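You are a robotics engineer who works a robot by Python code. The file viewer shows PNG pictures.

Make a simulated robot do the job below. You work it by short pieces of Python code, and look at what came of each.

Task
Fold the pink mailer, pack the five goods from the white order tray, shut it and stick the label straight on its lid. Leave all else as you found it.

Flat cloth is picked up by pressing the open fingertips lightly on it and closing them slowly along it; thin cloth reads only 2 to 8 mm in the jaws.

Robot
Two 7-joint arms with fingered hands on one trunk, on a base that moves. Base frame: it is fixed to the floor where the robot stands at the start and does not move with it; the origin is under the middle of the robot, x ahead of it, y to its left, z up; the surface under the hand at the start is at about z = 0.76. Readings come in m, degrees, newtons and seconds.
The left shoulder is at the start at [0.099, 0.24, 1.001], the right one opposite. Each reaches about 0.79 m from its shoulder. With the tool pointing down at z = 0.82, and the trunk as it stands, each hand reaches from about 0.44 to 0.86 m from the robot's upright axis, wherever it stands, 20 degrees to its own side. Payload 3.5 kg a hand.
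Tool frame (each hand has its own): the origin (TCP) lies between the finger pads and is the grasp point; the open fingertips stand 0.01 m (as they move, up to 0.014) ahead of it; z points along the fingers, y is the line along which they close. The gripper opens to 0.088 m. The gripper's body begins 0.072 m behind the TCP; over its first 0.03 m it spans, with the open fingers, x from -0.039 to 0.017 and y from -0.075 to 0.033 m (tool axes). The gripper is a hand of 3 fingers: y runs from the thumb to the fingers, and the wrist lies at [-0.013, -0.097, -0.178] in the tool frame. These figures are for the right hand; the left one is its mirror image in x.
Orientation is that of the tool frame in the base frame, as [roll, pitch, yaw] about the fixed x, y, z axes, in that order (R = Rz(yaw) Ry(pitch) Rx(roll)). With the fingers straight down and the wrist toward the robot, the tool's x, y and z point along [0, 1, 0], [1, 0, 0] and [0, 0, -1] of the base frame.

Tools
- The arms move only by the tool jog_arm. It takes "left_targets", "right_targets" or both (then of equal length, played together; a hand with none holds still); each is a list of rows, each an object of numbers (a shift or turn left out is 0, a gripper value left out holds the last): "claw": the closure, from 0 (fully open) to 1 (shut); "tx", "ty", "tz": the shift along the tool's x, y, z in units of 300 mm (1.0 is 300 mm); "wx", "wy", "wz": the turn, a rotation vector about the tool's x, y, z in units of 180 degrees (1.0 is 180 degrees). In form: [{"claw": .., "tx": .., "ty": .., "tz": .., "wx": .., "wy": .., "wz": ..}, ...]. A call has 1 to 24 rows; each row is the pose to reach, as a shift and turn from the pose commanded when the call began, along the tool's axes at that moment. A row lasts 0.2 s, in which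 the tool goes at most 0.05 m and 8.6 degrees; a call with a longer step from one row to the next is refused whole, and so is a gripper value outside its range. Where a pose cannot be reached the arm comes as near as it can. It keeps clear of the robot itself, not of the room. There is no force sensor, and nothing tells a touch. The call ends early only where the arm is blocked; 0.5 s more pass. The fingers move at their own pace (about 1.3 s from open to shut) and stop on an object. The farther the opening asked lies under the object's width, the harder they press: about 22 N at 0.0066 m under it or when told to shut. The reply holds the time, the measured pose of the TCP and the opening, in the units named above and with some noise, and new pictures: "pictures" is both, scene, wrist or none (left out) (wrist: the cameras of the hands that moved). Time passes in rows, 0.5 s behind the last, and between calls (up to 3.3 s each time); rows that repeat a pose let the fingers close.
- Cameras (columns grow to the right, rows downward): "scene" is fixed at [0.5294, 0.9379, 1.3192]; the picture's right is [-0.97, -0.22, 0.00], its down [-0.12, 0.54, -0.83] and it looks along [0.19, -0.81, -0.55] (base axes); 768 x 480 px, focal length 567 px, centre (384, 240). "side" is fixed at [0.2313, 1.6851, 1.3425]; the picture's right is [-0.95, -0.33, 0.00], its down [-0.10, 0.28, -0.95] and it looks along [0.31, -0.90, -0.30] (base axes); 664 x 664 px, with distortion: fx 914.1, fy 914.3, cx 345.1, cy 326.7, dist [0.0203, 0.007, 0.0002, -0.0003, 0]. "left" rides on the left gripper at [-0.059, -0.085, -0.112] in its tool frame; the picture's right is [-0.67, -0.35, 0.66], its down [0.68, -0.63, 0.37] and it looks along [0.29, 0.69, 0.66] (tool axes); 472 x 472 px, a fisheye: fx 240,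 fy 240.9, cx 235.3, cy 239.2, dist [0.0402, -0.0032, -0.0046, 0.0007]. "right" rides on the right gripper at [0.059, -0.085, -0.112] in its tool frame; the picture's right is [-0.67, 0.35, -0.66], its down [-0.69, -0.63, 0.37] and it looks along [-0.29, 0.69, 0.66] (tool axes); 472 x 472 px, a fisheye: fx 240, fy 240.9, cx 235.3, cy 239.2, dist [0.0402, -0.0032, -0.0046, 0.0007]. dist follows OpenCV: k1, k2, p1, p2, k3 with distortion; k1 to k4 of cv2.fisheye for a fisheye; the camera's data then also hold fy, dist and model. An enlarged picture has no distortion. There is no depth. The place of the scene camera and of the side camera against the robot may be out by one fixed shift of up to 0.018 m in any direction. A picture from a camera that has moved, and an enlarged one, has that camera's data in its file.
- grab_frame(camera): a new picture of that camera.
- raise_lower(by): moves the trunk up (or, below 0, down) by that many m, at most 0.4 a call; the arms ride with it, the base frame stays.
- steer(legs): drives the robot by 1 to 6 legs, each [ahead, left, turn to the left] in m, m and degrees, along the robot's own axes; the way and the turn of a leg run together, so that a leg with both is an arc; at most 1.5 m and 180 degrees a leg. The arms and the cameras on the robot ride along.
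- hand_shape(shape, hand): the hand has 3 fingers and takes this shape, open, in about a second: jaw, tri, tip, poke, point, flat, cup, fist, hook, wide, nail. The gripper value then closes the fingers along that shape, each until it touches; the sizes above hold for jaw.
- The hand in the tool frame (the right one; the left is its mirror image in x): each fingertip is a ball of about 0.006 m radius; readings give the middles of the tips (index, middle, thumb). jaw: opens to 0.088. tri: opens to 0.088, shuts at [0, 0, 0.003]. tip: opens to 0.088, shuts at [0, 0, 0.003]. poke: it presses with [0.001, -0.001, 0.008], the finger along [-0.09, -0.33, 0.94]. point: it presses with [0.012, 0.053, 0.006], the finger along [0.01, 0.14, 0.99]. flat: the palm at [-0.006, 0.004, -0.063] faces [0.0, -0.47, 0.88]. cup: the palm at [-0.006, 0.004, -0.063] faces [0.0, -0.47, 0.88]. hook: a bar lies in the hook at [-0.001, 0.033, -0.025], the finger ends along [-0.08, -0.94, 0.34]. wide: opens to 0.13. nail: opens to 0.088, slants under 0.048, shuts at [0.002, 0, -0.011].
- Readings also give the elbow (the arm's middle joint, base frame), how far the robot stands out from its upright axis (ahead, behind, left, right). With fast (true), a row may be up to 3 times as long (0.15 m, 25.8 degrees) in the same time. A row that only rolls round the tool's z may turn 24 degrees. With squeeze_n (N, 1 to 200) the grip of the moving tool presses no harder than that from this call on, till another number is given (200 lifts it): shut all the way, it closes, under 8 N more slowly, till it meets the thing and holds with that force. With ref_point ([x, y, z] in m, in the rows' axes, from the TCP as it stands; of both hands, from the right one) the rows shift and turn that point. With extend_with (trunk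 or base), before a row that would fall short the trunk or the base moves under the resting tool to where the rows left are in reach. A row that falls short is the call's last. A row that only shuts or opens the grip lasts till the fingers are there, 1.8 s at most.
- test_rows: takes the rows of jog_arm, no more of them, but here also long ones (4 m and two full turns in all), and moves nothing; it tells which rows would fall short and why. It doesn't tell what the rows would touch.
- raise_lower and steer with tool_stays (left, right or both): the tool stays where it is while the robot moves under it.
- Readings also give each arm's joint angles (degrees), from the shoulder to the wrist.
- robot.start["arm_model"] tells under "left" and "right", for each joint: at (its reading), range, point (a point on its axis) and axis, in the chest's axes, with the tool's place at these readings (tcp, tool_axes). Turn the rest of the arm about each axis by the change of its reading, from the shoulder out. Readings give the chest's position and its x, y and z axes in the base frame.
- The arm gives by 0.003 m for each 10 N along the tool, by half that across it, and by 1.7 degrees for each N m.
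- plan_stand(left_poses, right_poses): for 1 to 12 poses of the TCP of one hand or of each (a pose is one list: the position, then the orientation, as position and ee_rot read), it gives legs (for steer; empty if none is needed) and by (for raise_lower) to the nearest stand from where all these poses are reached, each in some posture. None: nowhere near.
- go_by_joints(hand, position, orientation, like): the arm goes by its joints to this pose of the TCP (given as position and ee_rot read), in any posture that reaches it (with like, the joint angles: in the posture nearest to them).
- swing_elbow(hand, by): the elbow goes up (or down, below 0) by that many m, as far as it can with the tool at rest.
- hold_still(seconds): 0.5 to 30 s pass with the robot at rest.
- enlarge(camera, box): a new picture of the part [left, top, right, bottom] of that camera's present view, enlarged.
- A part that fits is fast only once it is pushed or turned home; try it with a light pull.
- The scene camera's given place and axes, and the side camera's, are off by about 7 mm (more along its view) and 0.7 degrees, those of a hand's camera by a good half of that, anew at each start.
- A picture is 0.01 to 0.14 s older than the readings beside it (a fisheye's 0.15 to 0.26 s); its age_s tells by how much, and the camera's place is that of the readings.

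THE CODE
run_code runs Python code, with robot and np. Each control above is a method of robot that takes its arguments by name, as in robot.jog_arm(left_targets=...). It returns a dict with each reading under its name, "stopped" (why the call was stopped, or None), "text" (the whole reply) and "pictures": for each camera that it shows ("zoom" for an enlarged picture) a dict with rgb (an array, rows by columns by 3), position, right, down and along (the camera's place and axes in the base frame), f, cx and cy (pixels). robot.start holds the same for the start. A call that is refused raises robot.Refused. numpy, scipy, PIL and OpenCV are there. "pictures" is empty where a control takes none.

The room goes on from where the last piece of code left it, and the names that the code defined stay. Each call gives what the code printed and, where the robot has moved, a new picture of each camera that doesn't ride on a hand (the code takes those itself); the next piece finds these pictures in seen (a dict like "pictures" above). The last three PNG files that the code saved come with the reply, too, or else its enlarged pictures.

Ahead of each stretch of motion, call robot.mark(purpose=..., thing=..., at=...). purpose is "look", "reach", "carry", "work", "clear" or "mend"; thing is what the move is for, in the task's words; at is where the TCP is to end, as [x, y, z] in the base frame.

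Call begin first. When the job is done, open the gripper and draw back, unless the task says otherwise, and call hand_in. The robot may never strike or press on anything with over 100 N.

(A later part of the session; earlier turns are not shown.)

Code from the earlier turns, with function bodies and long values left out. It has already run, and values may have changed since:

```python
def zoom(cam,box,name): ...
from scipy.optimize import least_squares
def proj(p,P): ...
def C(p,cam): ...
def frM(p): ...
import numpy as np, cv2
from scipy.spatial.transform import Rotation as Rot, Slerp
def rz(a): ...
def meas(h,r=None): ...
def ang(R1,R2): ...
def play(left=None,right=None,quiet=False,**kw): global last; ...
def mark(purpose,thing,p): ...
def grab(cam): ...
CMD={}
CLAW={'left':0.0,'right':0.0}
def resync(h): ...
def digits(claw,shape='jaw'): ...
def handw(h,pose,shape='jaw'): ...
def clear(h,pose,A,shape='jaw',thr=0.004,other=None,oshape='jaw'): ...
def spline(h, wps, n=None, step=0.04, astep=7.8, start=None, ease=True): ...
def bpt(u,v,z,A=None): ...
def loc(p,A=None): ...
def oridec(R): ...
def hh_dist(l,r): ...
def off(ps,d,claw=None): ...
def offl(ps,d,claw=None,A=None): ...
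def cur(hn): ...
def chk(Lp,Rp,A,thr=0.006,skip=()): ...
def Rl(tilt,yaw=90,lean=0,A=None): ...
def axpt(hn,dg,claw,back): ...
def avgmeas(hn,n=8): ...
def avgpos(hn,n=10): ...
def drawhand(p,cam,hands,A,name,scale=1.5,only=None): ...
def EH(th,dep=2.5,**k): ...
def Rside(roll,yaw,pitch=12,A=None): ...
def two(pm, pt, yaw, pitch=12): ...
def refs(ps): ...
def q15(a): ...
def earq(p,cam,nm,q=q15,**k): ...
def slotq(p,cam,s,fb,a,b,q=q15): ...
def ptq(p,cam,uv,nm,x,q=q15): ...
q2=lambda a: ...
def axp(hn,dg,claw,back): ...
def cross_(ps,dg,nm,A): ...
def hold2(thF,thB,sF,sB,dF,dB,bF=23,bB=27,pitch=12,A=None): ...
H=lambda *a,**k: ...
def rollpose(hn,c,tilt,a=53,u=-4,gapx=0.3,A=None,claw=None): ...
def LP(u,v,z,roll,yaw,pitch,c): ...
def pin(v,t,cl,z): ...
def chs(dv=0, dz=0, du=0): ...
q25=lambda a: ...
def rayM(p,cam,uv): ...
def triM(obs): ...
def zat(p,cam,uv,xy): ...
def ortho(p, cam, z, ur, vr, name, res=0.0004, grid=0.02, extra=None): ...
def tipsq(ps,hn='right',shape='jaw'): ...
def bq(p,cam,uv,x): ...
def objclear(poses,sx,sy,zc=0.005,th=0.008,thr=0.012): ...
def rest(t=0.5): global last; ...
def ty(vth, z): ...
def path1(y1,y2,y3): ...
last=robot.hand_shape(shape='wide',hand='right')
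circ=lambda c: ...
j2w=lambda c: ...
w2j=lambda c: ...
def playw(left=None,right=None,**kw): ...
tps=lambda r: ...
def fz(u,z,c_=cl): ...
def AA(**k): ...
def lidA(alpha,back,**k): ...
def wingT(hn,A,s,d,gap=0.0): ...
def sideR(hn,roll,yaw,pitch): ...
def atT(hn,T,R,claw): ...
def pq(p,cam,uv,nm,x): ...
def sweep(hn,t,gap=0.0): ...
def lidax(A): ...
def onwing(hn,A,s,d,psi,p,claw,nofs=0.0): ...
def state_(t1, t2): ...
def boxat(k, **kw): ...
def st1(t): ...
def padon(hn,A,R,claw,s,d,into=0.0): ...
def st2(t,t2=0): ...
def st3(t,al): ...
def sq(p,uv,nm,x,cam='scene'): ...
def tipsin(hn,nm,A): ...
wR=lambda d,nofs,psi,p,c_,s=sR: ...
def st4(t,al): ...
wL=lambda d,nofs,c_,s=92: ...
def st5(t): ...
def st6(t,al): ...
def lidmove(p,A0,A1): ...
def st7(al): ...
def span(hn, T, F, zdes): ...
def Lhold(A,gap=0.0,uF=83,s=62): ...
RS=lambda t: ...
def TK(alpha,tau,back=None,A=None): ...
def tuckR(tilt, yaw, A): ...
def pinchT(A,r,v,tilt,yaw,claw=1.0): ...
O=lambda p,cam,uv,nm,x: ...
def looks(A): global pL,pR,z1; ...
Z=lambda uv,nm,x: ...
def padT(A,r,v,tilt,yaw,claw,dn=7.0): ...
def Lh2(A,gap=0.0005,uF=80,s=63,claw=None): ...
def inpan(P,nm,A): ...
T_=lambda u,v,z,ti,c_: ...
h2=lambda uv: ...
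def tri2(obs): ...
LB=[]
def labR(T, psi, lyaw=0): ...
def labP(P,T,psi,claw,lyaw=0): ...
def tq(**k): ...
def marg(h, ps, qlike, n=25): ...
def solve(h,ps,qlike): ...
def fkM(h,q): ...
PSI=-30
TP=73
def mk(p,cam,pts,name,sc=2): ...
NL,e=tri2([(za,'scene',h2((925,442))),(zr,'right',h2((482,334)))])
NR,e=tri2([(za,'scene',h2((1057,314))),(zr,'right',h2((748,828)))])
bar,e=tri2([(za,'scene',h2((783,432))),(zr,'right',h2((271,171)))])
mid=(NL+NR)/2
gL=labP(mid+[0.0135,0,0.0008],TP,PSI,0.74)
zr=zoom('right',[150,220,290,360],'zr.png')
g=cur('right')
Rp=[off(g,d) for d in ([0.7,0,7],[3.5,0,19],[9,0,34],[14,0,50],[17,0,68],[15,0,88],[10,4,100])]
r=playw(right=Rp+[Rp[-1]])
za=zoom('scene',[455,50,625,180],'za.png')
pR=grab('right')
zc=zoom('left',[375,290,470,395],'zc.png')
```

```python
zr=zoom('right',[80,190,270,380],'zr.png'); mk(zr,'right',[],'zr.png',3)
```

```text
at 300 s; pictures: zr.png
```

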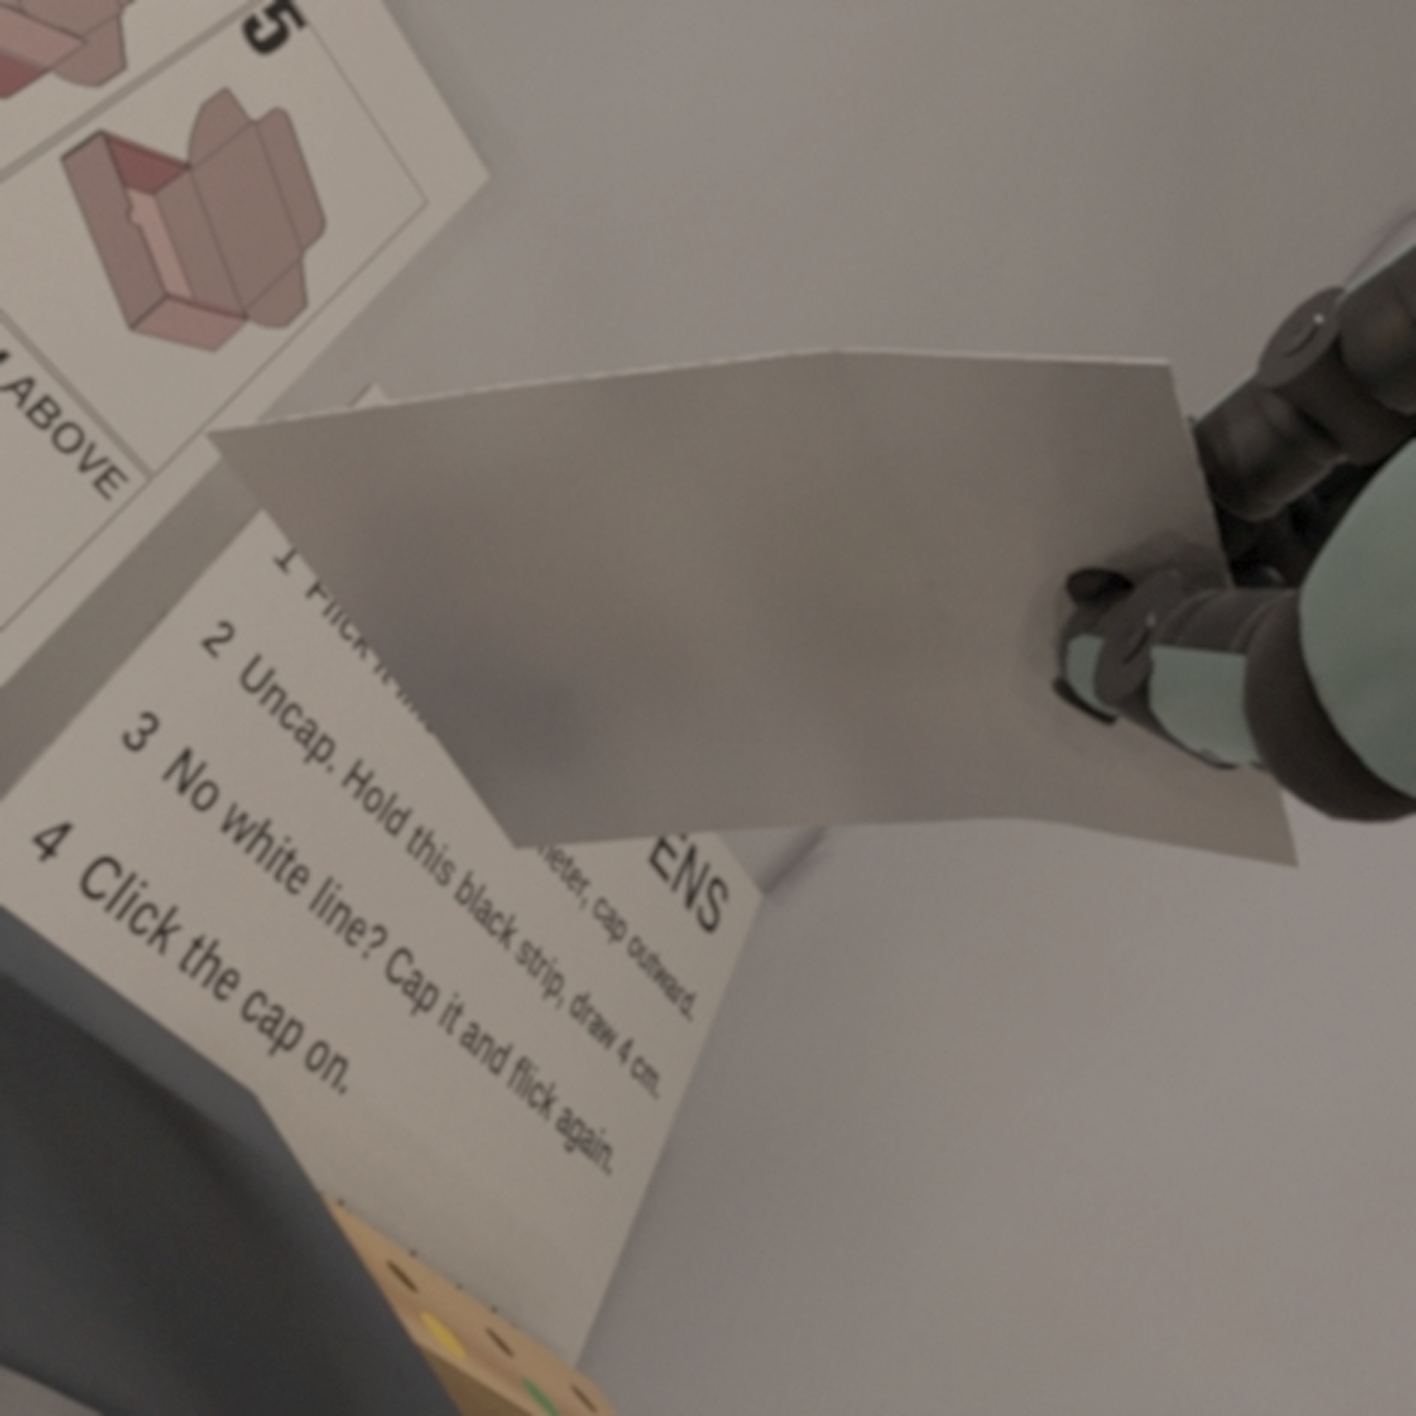

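```python
h3=lambda uv:(np.array(uv,float)+.5)/3-.5
LW,LLEN=76.0,114.0
def labpt(x,s,w):
    # x: near-edge centre (mm), yaw,pitch(down),roll, bends, strip length ; s along the label, w to the left
    R=Rot.from_euler('ZXY',[x[3],x[5],x[4]],degrees=True).as_matrix(); L1=x[8]; L2=(LLEN-L1)/2
    p=np.zeros(3); a=0; rem=s
    for L,b in ((L1,0),(L2,x[6]),(1e9,x[7])):
        a+=np.radians(b); d=min(rem,L); p=p+d*np.array([np.cos(a),0,-np.sin(a)]); rem-=d
        if rem<=0: break
    return (np.array(x[:3])+R@(p+[0,w,0]))/1000
def fitlab(obs,x0,fixed=()):
    fr=[i for i in range(9) if i not in fixed]
    def f(y):
        x=np.array(x0,float); x[fr]=y
        return np.concatenate([(proj(C(p,c),frM(labpt(x,x[8] if s=='h' else s,w)))[0]-uv)/p['f']*np.linalg.norm(frM(labpt(x,50,0))-p['position'])*1000*wt for p,c,uv,s,w,wt in obs])
    s=least_squares(f,np.array(x0,float)[fr]+0.01); x=np.array(x0,float); x[fr]=s.x; print(np.round(x,1),np.round(s.fun,1)); return x
obs=[(zr,'right',h3((1170,362)),0,38,1),(zr,'right',h3((1298,867)),0,-38,1),(zr,'right',h3((206,434)),114,38,1),(zr,'right',h3((516,848)),114,-38,1),(zr,'right',h3((838,350)),'h',38,.5),(zr,'right',h3((1022,818)),'h',-38,.5),
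 (za,'scene',h2((454,429)),114,38,.5),(za,'scene',h2((828,294)),0,38,.5),(zc,'left',h2((430,139)),114,38,.5),(zc,'left',h2((598,281)),0,38,.5)]
xl=fitlab(obs,[-58,-620,180,0,25,0,10,2,38])
for s,w in ((0,38),(0,-38),(114,38),(114,-38)): print(np.round(labpt(xl,s,w)*1000,1))
print(meas('right')[0])
```

```text
[ -58.3 -621.5  178.6    1.    17.7    3.1    5.9   22.    35.8] [-3.5  1.3 -1.9 -0.3 -0.5  1.2  0.2  0.5 -0.4  0.4  0.5 -0.3  0.1  0.4 -1.1  1.3  1.4 -1.2  3.2  2.4]
[ -59.  -583.6  180.7]
[ -57.7 -659.4  176.6]
[  38.3 -579.   126.3]
[  39.6 -654.8  122.2]
[-0.049 -0.617  0.178]
at 300 s; pictures: none, as the robot has not moved
```

```python
z1=zoom('scene',[290,195,470,365],'z1.png'); pL=grab('left')
A=TK(-1,90)
drawhand(z1,'scene',[],A,'z1.png',2,only=['lid','front','sideL','spineR'])
zl=zoom('left',[190,225,400,472],'zl.png'); drawhand(zl,'left',[],A,'zl.png',2.5,only=['lid','spineL','spineR'])
```

```text
at 300 s; pictures: z1.png, zl.png
```

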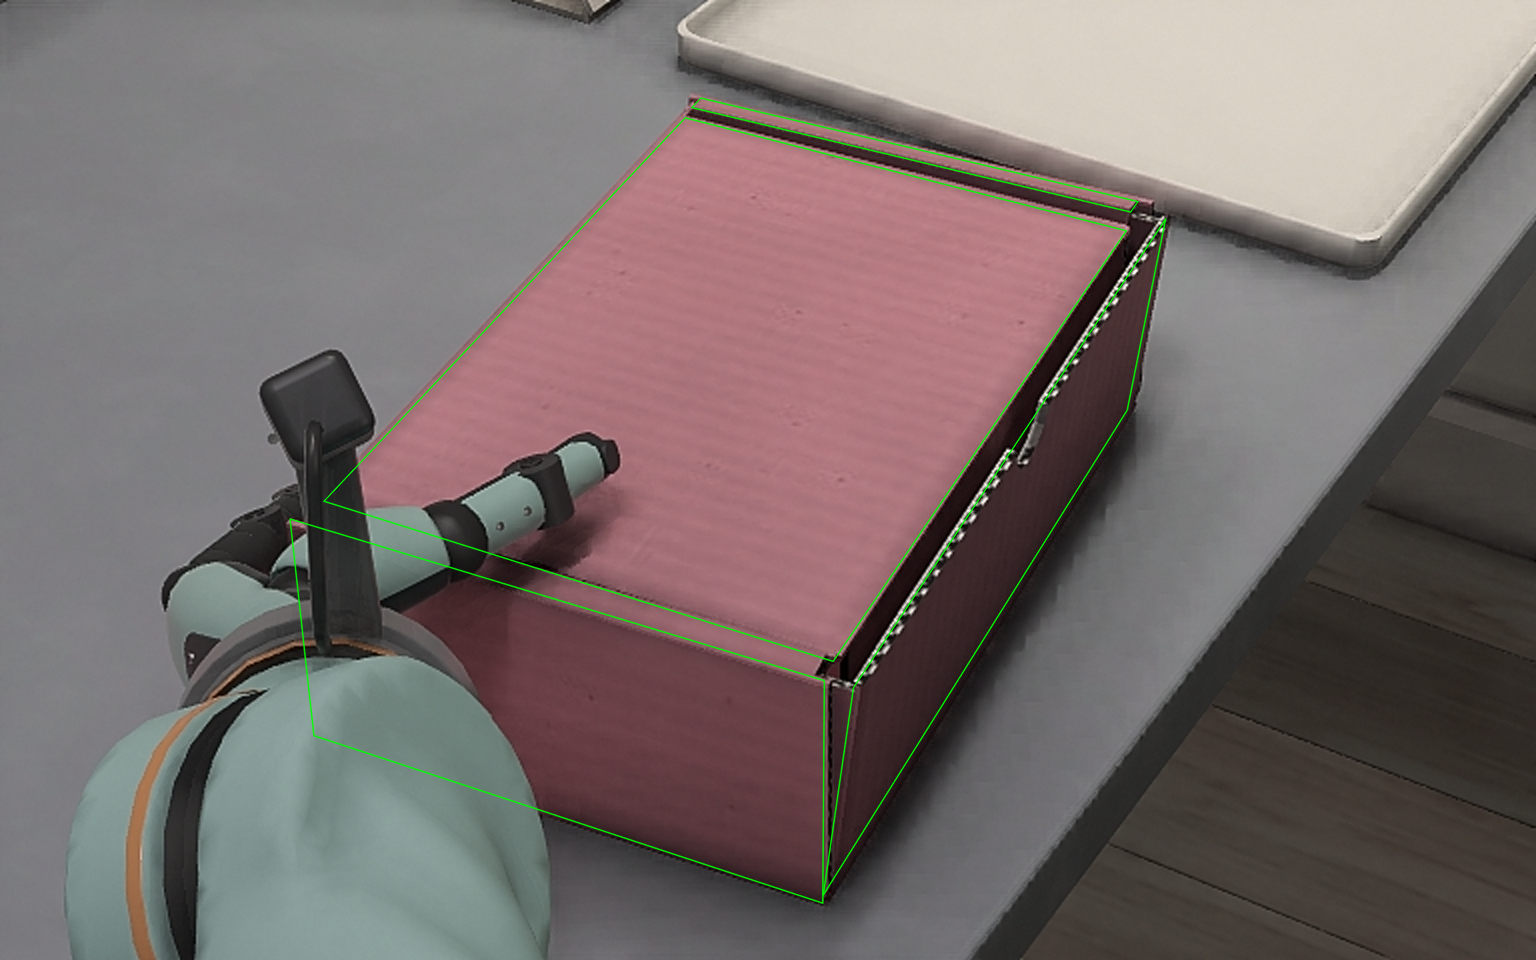

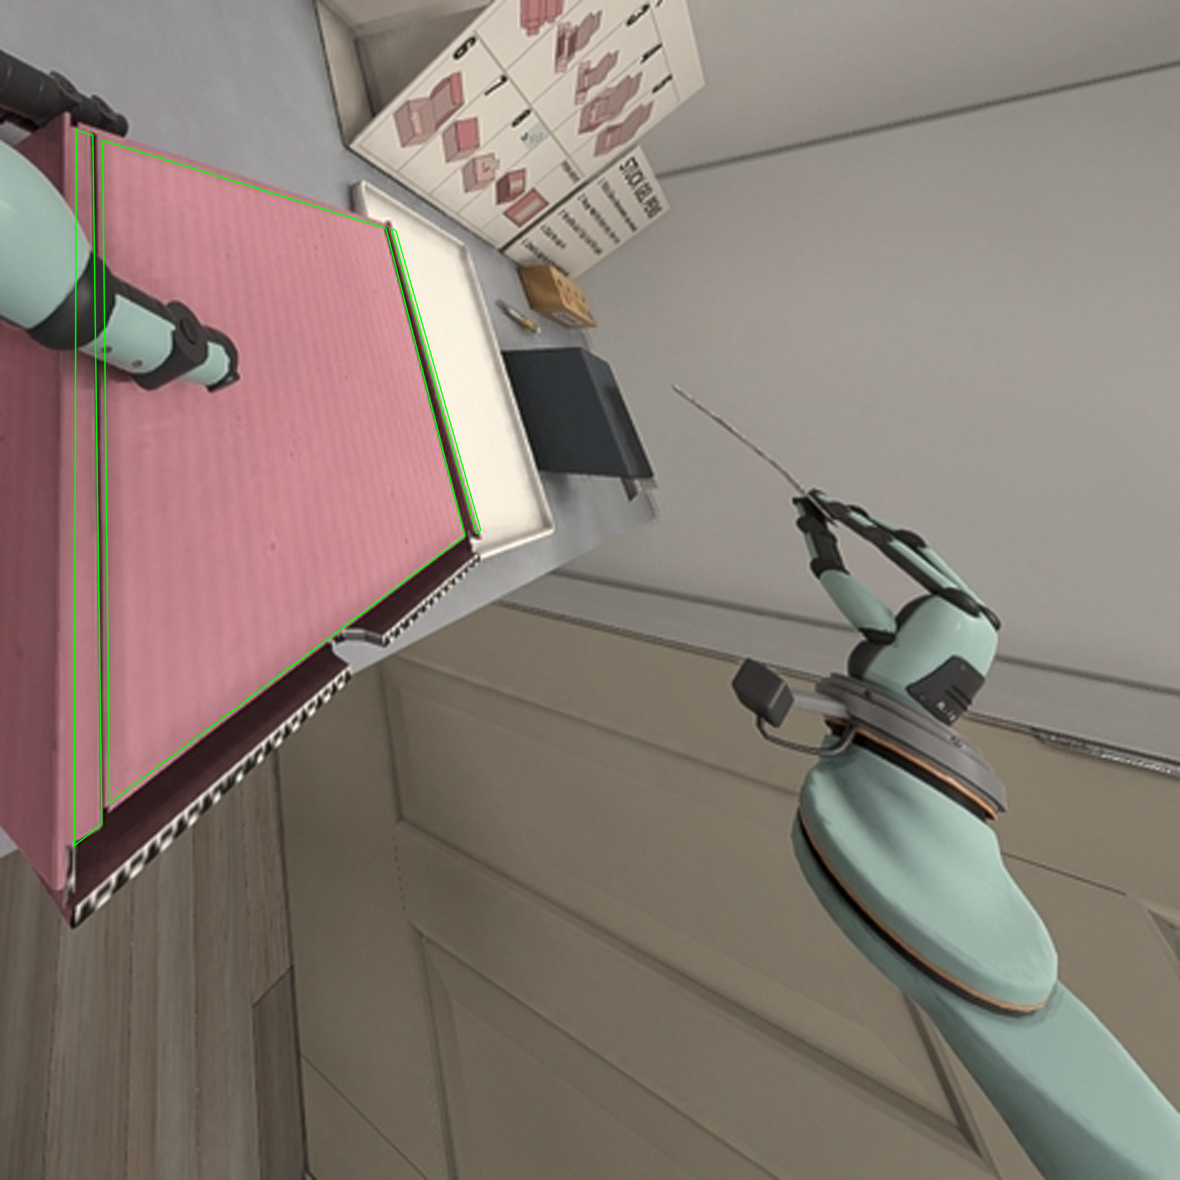

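```python
resync('right'); resync('left'); B=TK(-1,90); cR=cur('right'); cL=cur('left')
pm,Rm=meas('right')
far_t=Rm.T@(labpt(xl,114,0)-pm)            # far edge centre in tool axes
RH=rz(B['yaw'])@Rot.from_rotvec([np.radians(-2.5),0,0]).as_matrix()@rz(-1.0)@cR[1]
hov=(bpt(56,-20,88)-RH@far_t,RH,1.0); print(np.round(loc(hov[0]),1))
Wr=[(np.array([-0.052,-0.52,0.185]),cR[1],1.0),(np.array([-0.045,-0.25,0.175]),Slerp([0,1],Rot.from_matrix([cR[1],RH]))(0.8).as_matrix(),1.0),off(hov,[0,-25,9]),hov]
Rp=spline('right',Wr,step=0.04)
def pressL(u,v,z,claw=0.55,yaw=-90,tilt=1):
    R=Rl(tilt,yaw); D=digits(claw); m=(D['th'][3]+(D['ix'][3]+D['mid'][3])/2)/2000*[-1,1,1]
    return (bpt(u,v,z)-R@m,R,claw)
hvL=pressL(48,25,128)
print(ang(cL[1],hvL[1]))
mR=Slerp([0,1],Rot.from_matrix([cL[1],hvL[1]]))
Wl=[(offl(cL,[5,5,42])[0],mR(0.18).as_matrix(),0.25),(bpt(55,75,135),mR(0.6).as_matrix(),0.45),hvL]
Lp=spline('left',Wl,step=0.04)
n=max(len(Lp),len(Rp)); Lp=spline('left',Wl,n=n); Rp=spline('right',Wr,n=n); print(len(Lp),len(Rp))
chk(Lp,Rp,B,thr=0.012)
fin=(bpt(-45,-20,91),RH,1.0)
print(tq(left=Lp+[pressL(38,-20,100),pressL(38,-20,76),pressL(0,-20,76),pressL(-38,-20,76)],right=Rp+[fin,offl(fin,[-45,0,5])]+[offl(fin,[-45,-100,25])]*2))
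print(clear('right',fin,B,thr=0.015),hh_dist(pressL(38,-20,76),fin))
```

```text
[-31.4 -16.  141.5]
131.3965602953767
17 17
0 L [49 86 85] back:mid_tip 8 lid:mid_tip 12 | R [-122 -518  181]  | 
1 L [ 50  88 100] back:mid_tip 12 | R [-118 -486  184]  | 
2 L [ 52  88 110]  | R [-114 -454  185]  | 
3 L [ 53  88 116]  | R [-109 -423  185]  | 
4 L [ 53  87 121]  | R [-104 -391  184]  | 
5 L [ 54  85 126]  | R [ -98 -359  184]  | 
6 L [ 55  83 129]  | R [ -93 -328  182]  | 
7 L [ 55  81 132]  | R [ -87 -296  181]  | 
8 L [ 55  78 134]  | R [ -81 -264  180]  | 
9 L [ 55  76 135]  | R [ -75 -233  178]  | 
10 L [ 55  72 135]  | R [ -69 -201  176]  | 
11 L [ 54  67 135]  | R [ -63 -170  174]  | 
12 L [ 53  61 135]  | R [ -56 -139  170]  | 
13 L [ 52  53 134]  | R [ -49 -108  165]  | 
14 L [ 50  44 133]  | R [-42 -77 159]  | 
15 L [ 49  35 132]  | R [-36 -46 152]  | 
16 L [ 47  25 131]  | R [-31 -16 141]  | 
every row is in reach
{'thenar/front': 7, 'th_prox/front': 6, 'thenar/lid': 15, 'th_prox/lid': 6, 'th_tip/lid': 7, 'thenar/tuck': 14, 'th_prox/tuck': 8, 'th_tip/tuck': 15, 'cam/table': 14} (62, 'thenar', 'ix_midl')
at 300 s; pictures: scene, side
```

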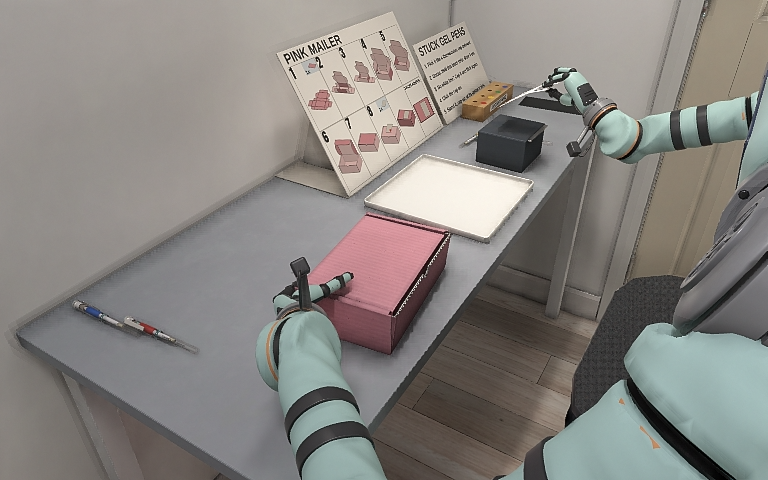

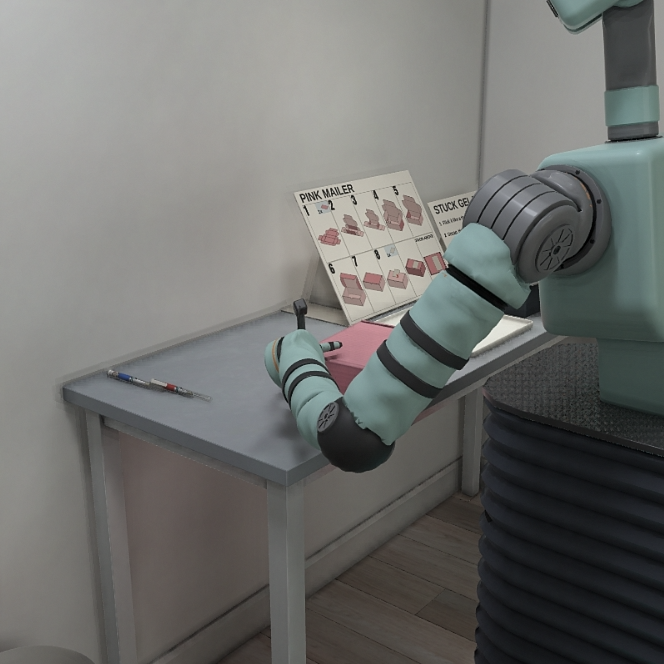

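```python
mark('carry','label',hov[0])
Rq=Rp[:-1]+[off(hov,[0,-8,3]),hov]; Lq=Lp+[Lp[-1]]
r=playw(left=Lq,right=Rq)
print(r['stopped'],last['right_fingertips'])
z1=zoom('scene',[300,185,480,345],'z1.png'); mk(z1,'scene',[bpt(u,v,72.2) for u in (57,-57) for v in (18,-58)],'z1.png')
pL=grab('left'); mk(pL,'left',[bpt(u,v,72.2) for u in (57,-57) for v in (18,-58)],'l.png')
zr=zoom('right',[80,190,270,380],'zr.png'); mk(zr,'right',[bpt(u,v,72.2) for u in (57,-57) for v in (18,-58)],'zr.png',3)
```

```text
Traceback (most recent call last):
  File "code246", line 3, in <module>
    r=playw(left=Lq,right=Rq)
  File "code169", line 8, in playw
    try: return play(left=cv(left,'left'),right=cv(right,'right'),**kw)
                ~~~~^^^^^^^^^^^^^^^^^^^^^^^^^^^^^^^^^^^^^^^^^^^^^^^^^^^
TypeError: 'numpy.ndarray' object is not callable
at 304 s; pictures: scene, side
```

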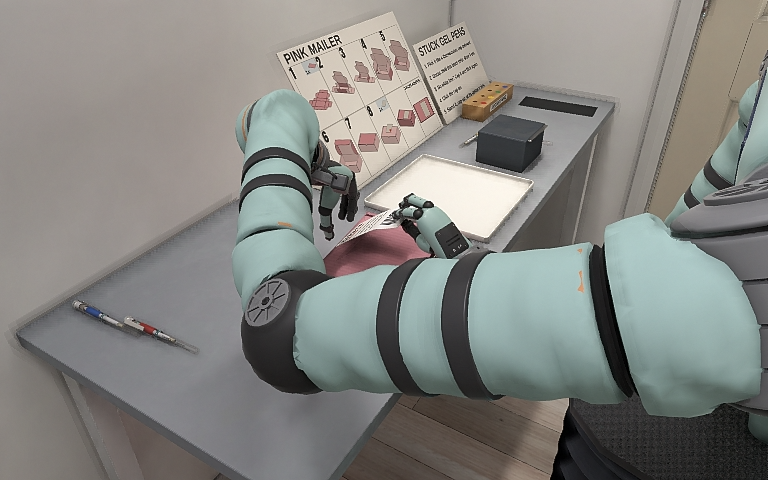

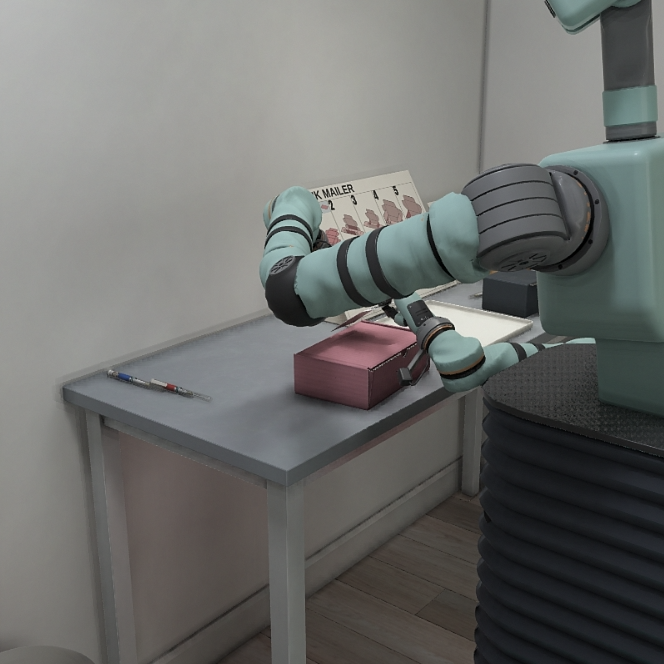

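```python
import types
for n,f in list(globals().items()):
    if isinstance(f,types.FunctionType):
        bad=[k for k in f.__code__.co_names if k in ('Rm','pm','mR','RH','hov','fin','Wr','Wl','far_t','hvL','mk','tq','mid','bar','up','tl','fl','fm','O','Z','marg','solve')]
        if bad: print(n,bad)
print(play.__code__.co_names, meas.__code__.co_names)
print(last['t'],last['right_position'],CMD['right'][0],hov[0],CMD['left'][0],hvL[0],CLAW)
import dis; dis.dis(meas)
```

```text
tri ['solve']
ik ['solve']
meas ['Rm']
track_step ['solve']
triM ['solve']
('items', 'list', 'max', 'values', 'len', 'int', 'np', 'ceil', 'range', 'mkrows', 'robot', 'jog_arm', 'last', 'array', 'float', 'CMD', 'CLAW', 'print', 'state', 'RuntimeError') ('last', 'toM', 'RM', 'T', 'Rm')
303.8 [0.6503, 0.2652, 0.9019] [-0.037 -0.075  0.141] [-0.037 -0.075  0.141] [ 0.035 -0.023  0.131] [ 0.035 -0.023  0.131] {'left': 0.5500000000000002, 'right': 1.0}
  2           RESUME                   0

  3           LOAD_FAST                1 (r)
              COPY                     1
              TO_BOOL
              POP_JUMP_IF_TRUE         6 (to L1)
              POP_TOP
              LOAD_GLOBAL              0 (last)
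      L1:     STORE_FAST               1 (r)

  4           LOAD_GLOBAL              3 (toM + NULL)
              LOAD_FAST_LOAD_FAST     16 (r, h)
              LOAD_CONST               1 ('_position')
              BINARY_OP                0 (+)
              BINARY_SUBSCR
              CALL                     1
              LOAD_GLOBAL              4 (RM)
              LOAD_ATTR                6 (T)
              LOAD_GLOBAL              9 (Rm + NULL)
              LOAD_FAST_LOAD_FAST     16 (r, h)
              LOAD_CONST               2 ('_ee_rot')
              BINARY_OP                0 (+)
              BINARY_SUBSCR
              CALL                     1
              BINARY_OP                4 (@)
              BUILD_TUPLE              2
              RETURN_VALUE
at 304 s; pictures: none, as the robot has not moved
```

```python
def Rm(e): return Rot.from_euler('xyz',e,degrees=True).as_matrix()
print(meas('right'),ang(meas('right')[1],hov[1]),ang(meas('left')[1],hvL[1]),last['stopped'],last['right_fingertips'],last['right_joint angles'],last['left_joint angles'])
TG=[bpt(u,v,72.2) for u in (57,-57) for v in (18,-58)]
pL=grab('left'); mk(pL,'left',TG,'l.png',3)
zs=zoom('side',[290,285,440,415],'zs.png'); mk(zs,'side',TG,'zs.png',2)
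zr=zoom('right',[80,190,270,380],'zr.png'); mk(zr,'right',TG,'zr.png',3)
```

```text
(array([-0.036, -0.073,  0.141]), array([[ 0.356,  0.283,  0.89 ],
       [ 0.916,  0.08 , -0.392],
       [-0.182,  0.956, -0.231]])) 0.16889400979306268 0.2574671893738881 None [[0.0046, 0.0031, 0.0027], [-0.0078, 0.002, 0.0029], [0.0007, -0.0054, 0.0025]] [20.1, 9.2, -52.4, 98.3, -71.6, -89.0, 103.3] [68.5, 25.8, -44.5, 74.7, 102.4, -82.4, -9.5]
at 304 s; pictures: l.png, zs.png, zr.png
```

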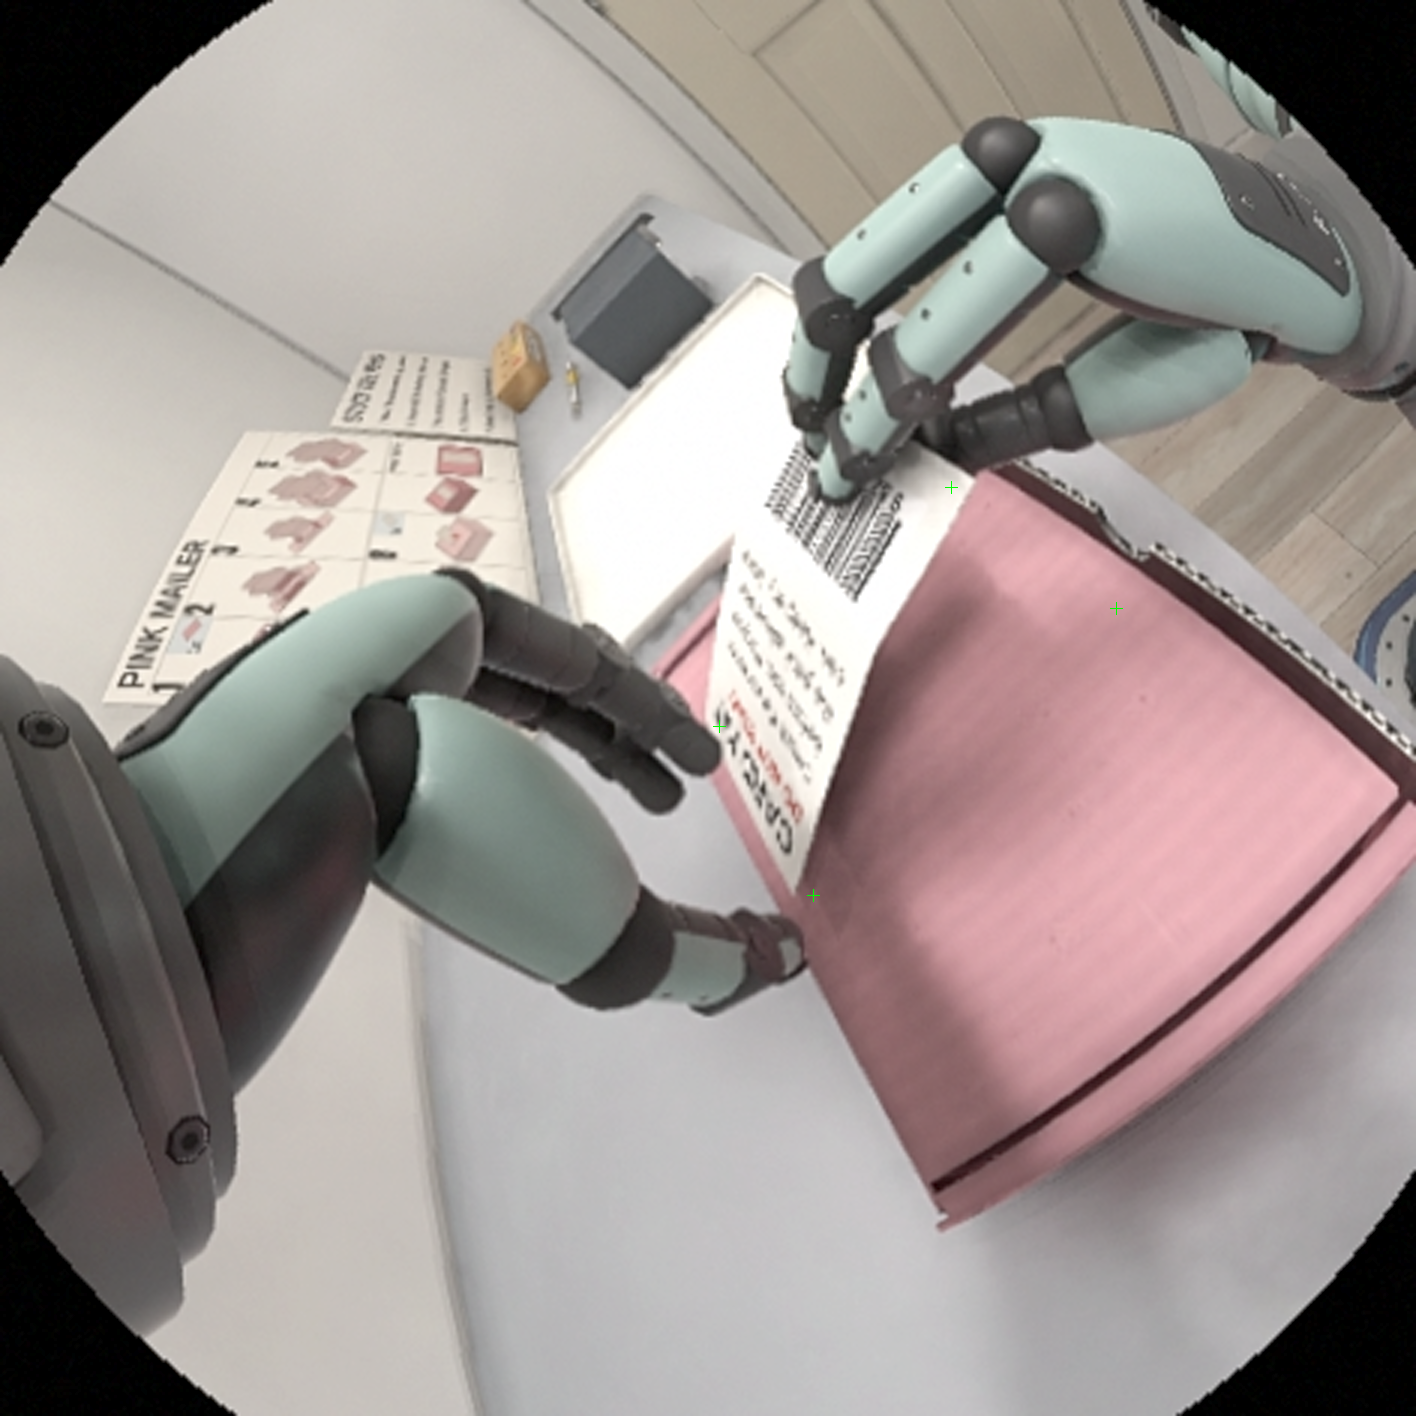

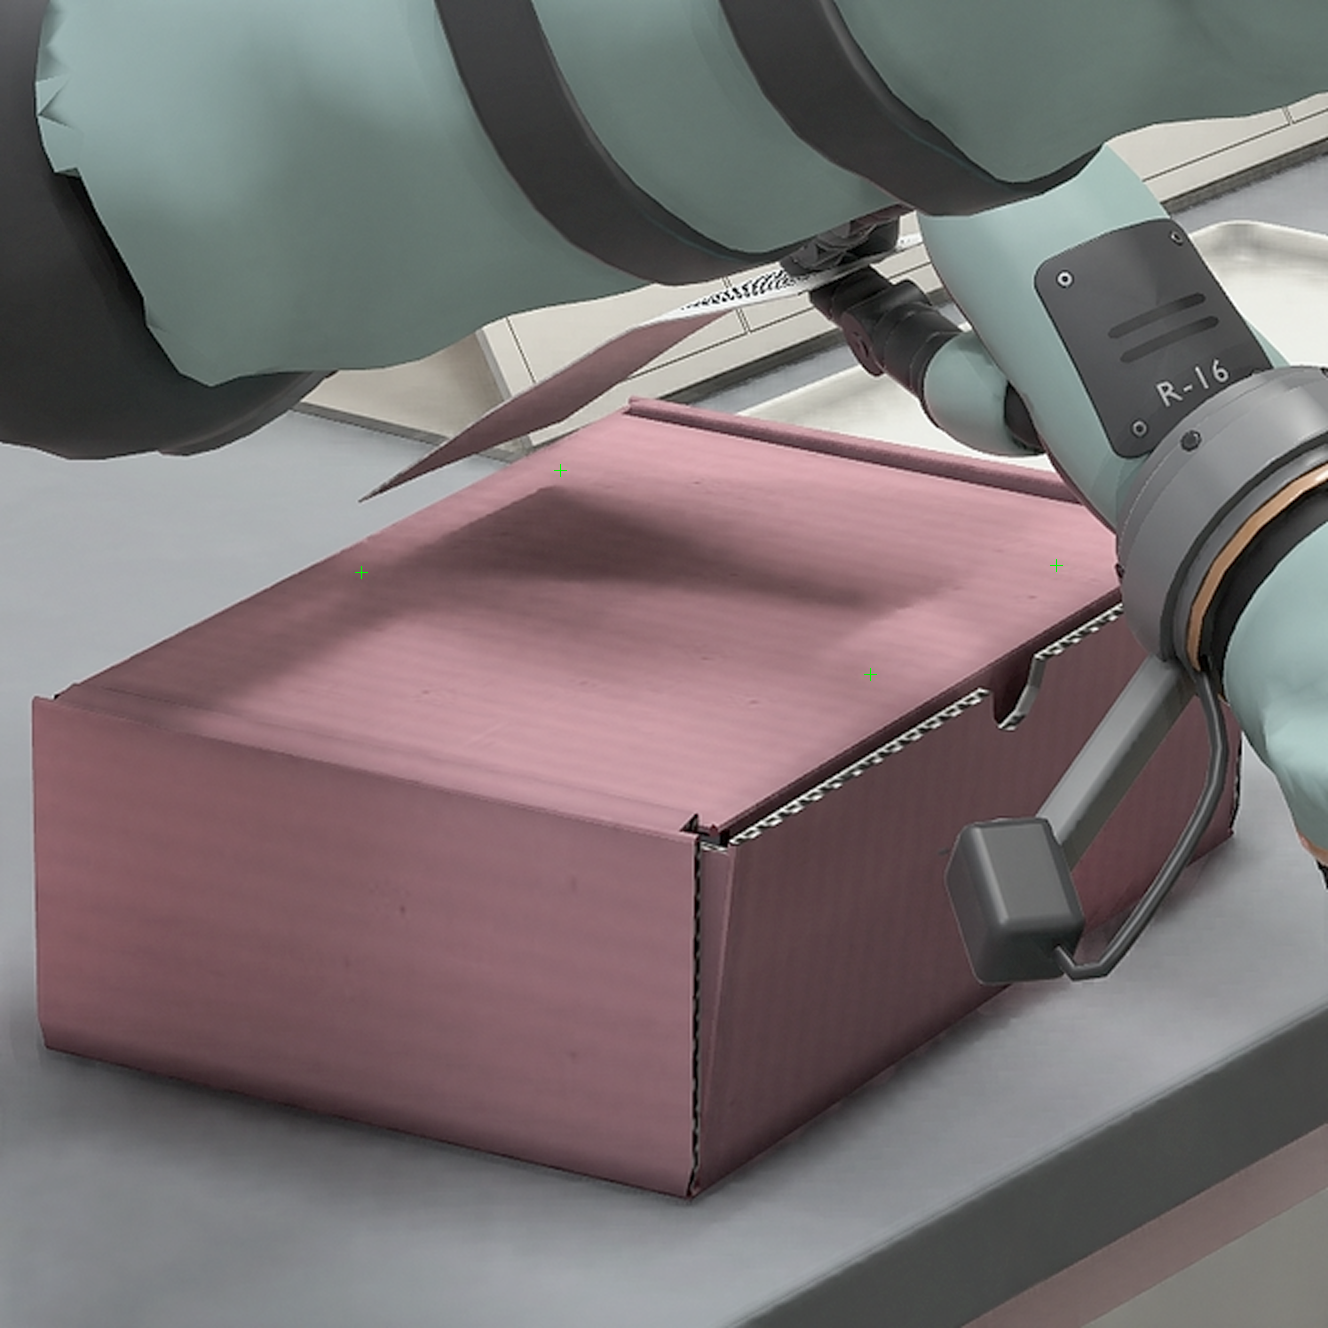

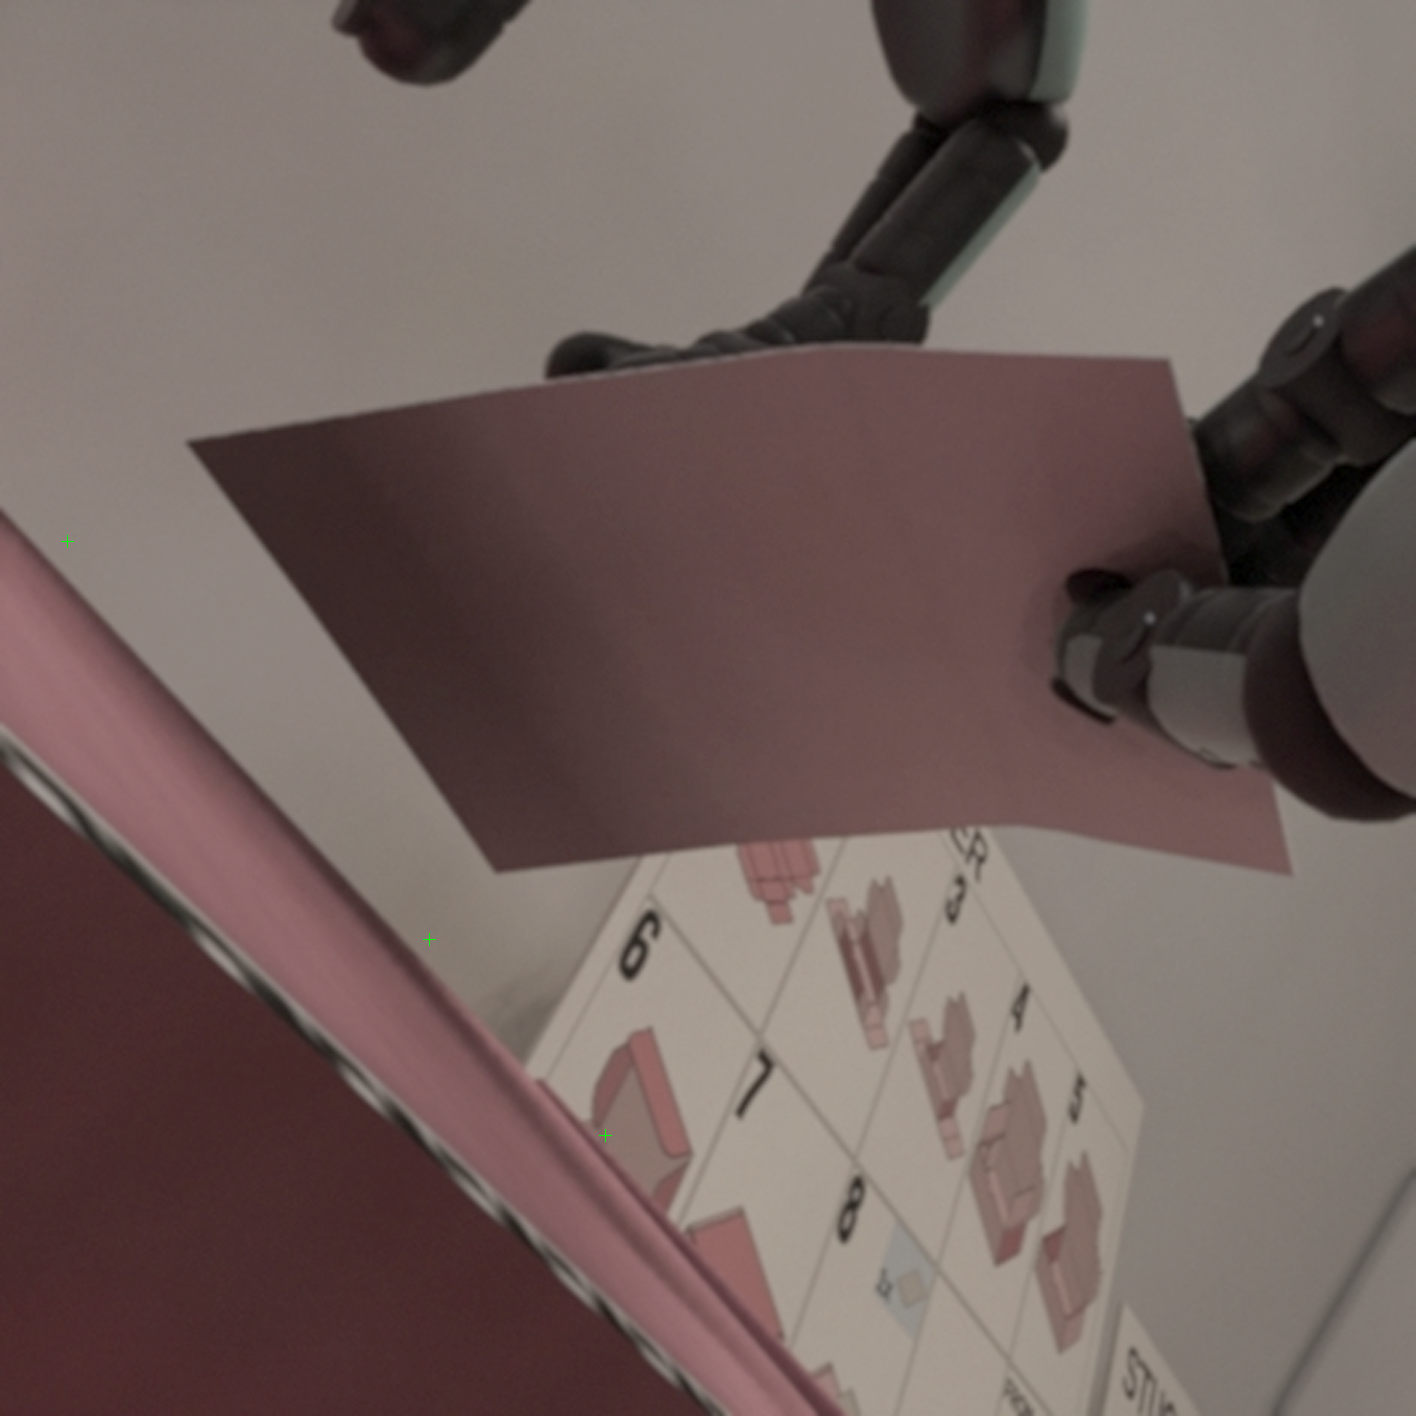

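```python
zl=zoom('left',[205,130,385,310],'zl.png'); mk(zl,'left',TG,'zl.png',3)
z1=zoom('scene',[320,185,440,265],'z1.png'); mk(z1,'scene',TG,'z1.png',2)
drawhand(zs,'side',[],B,'zs.png',2,only=['lid','sideL','front'])
```

```text
at 304 s; pictures: zl.png, z1.png, zs.png
```

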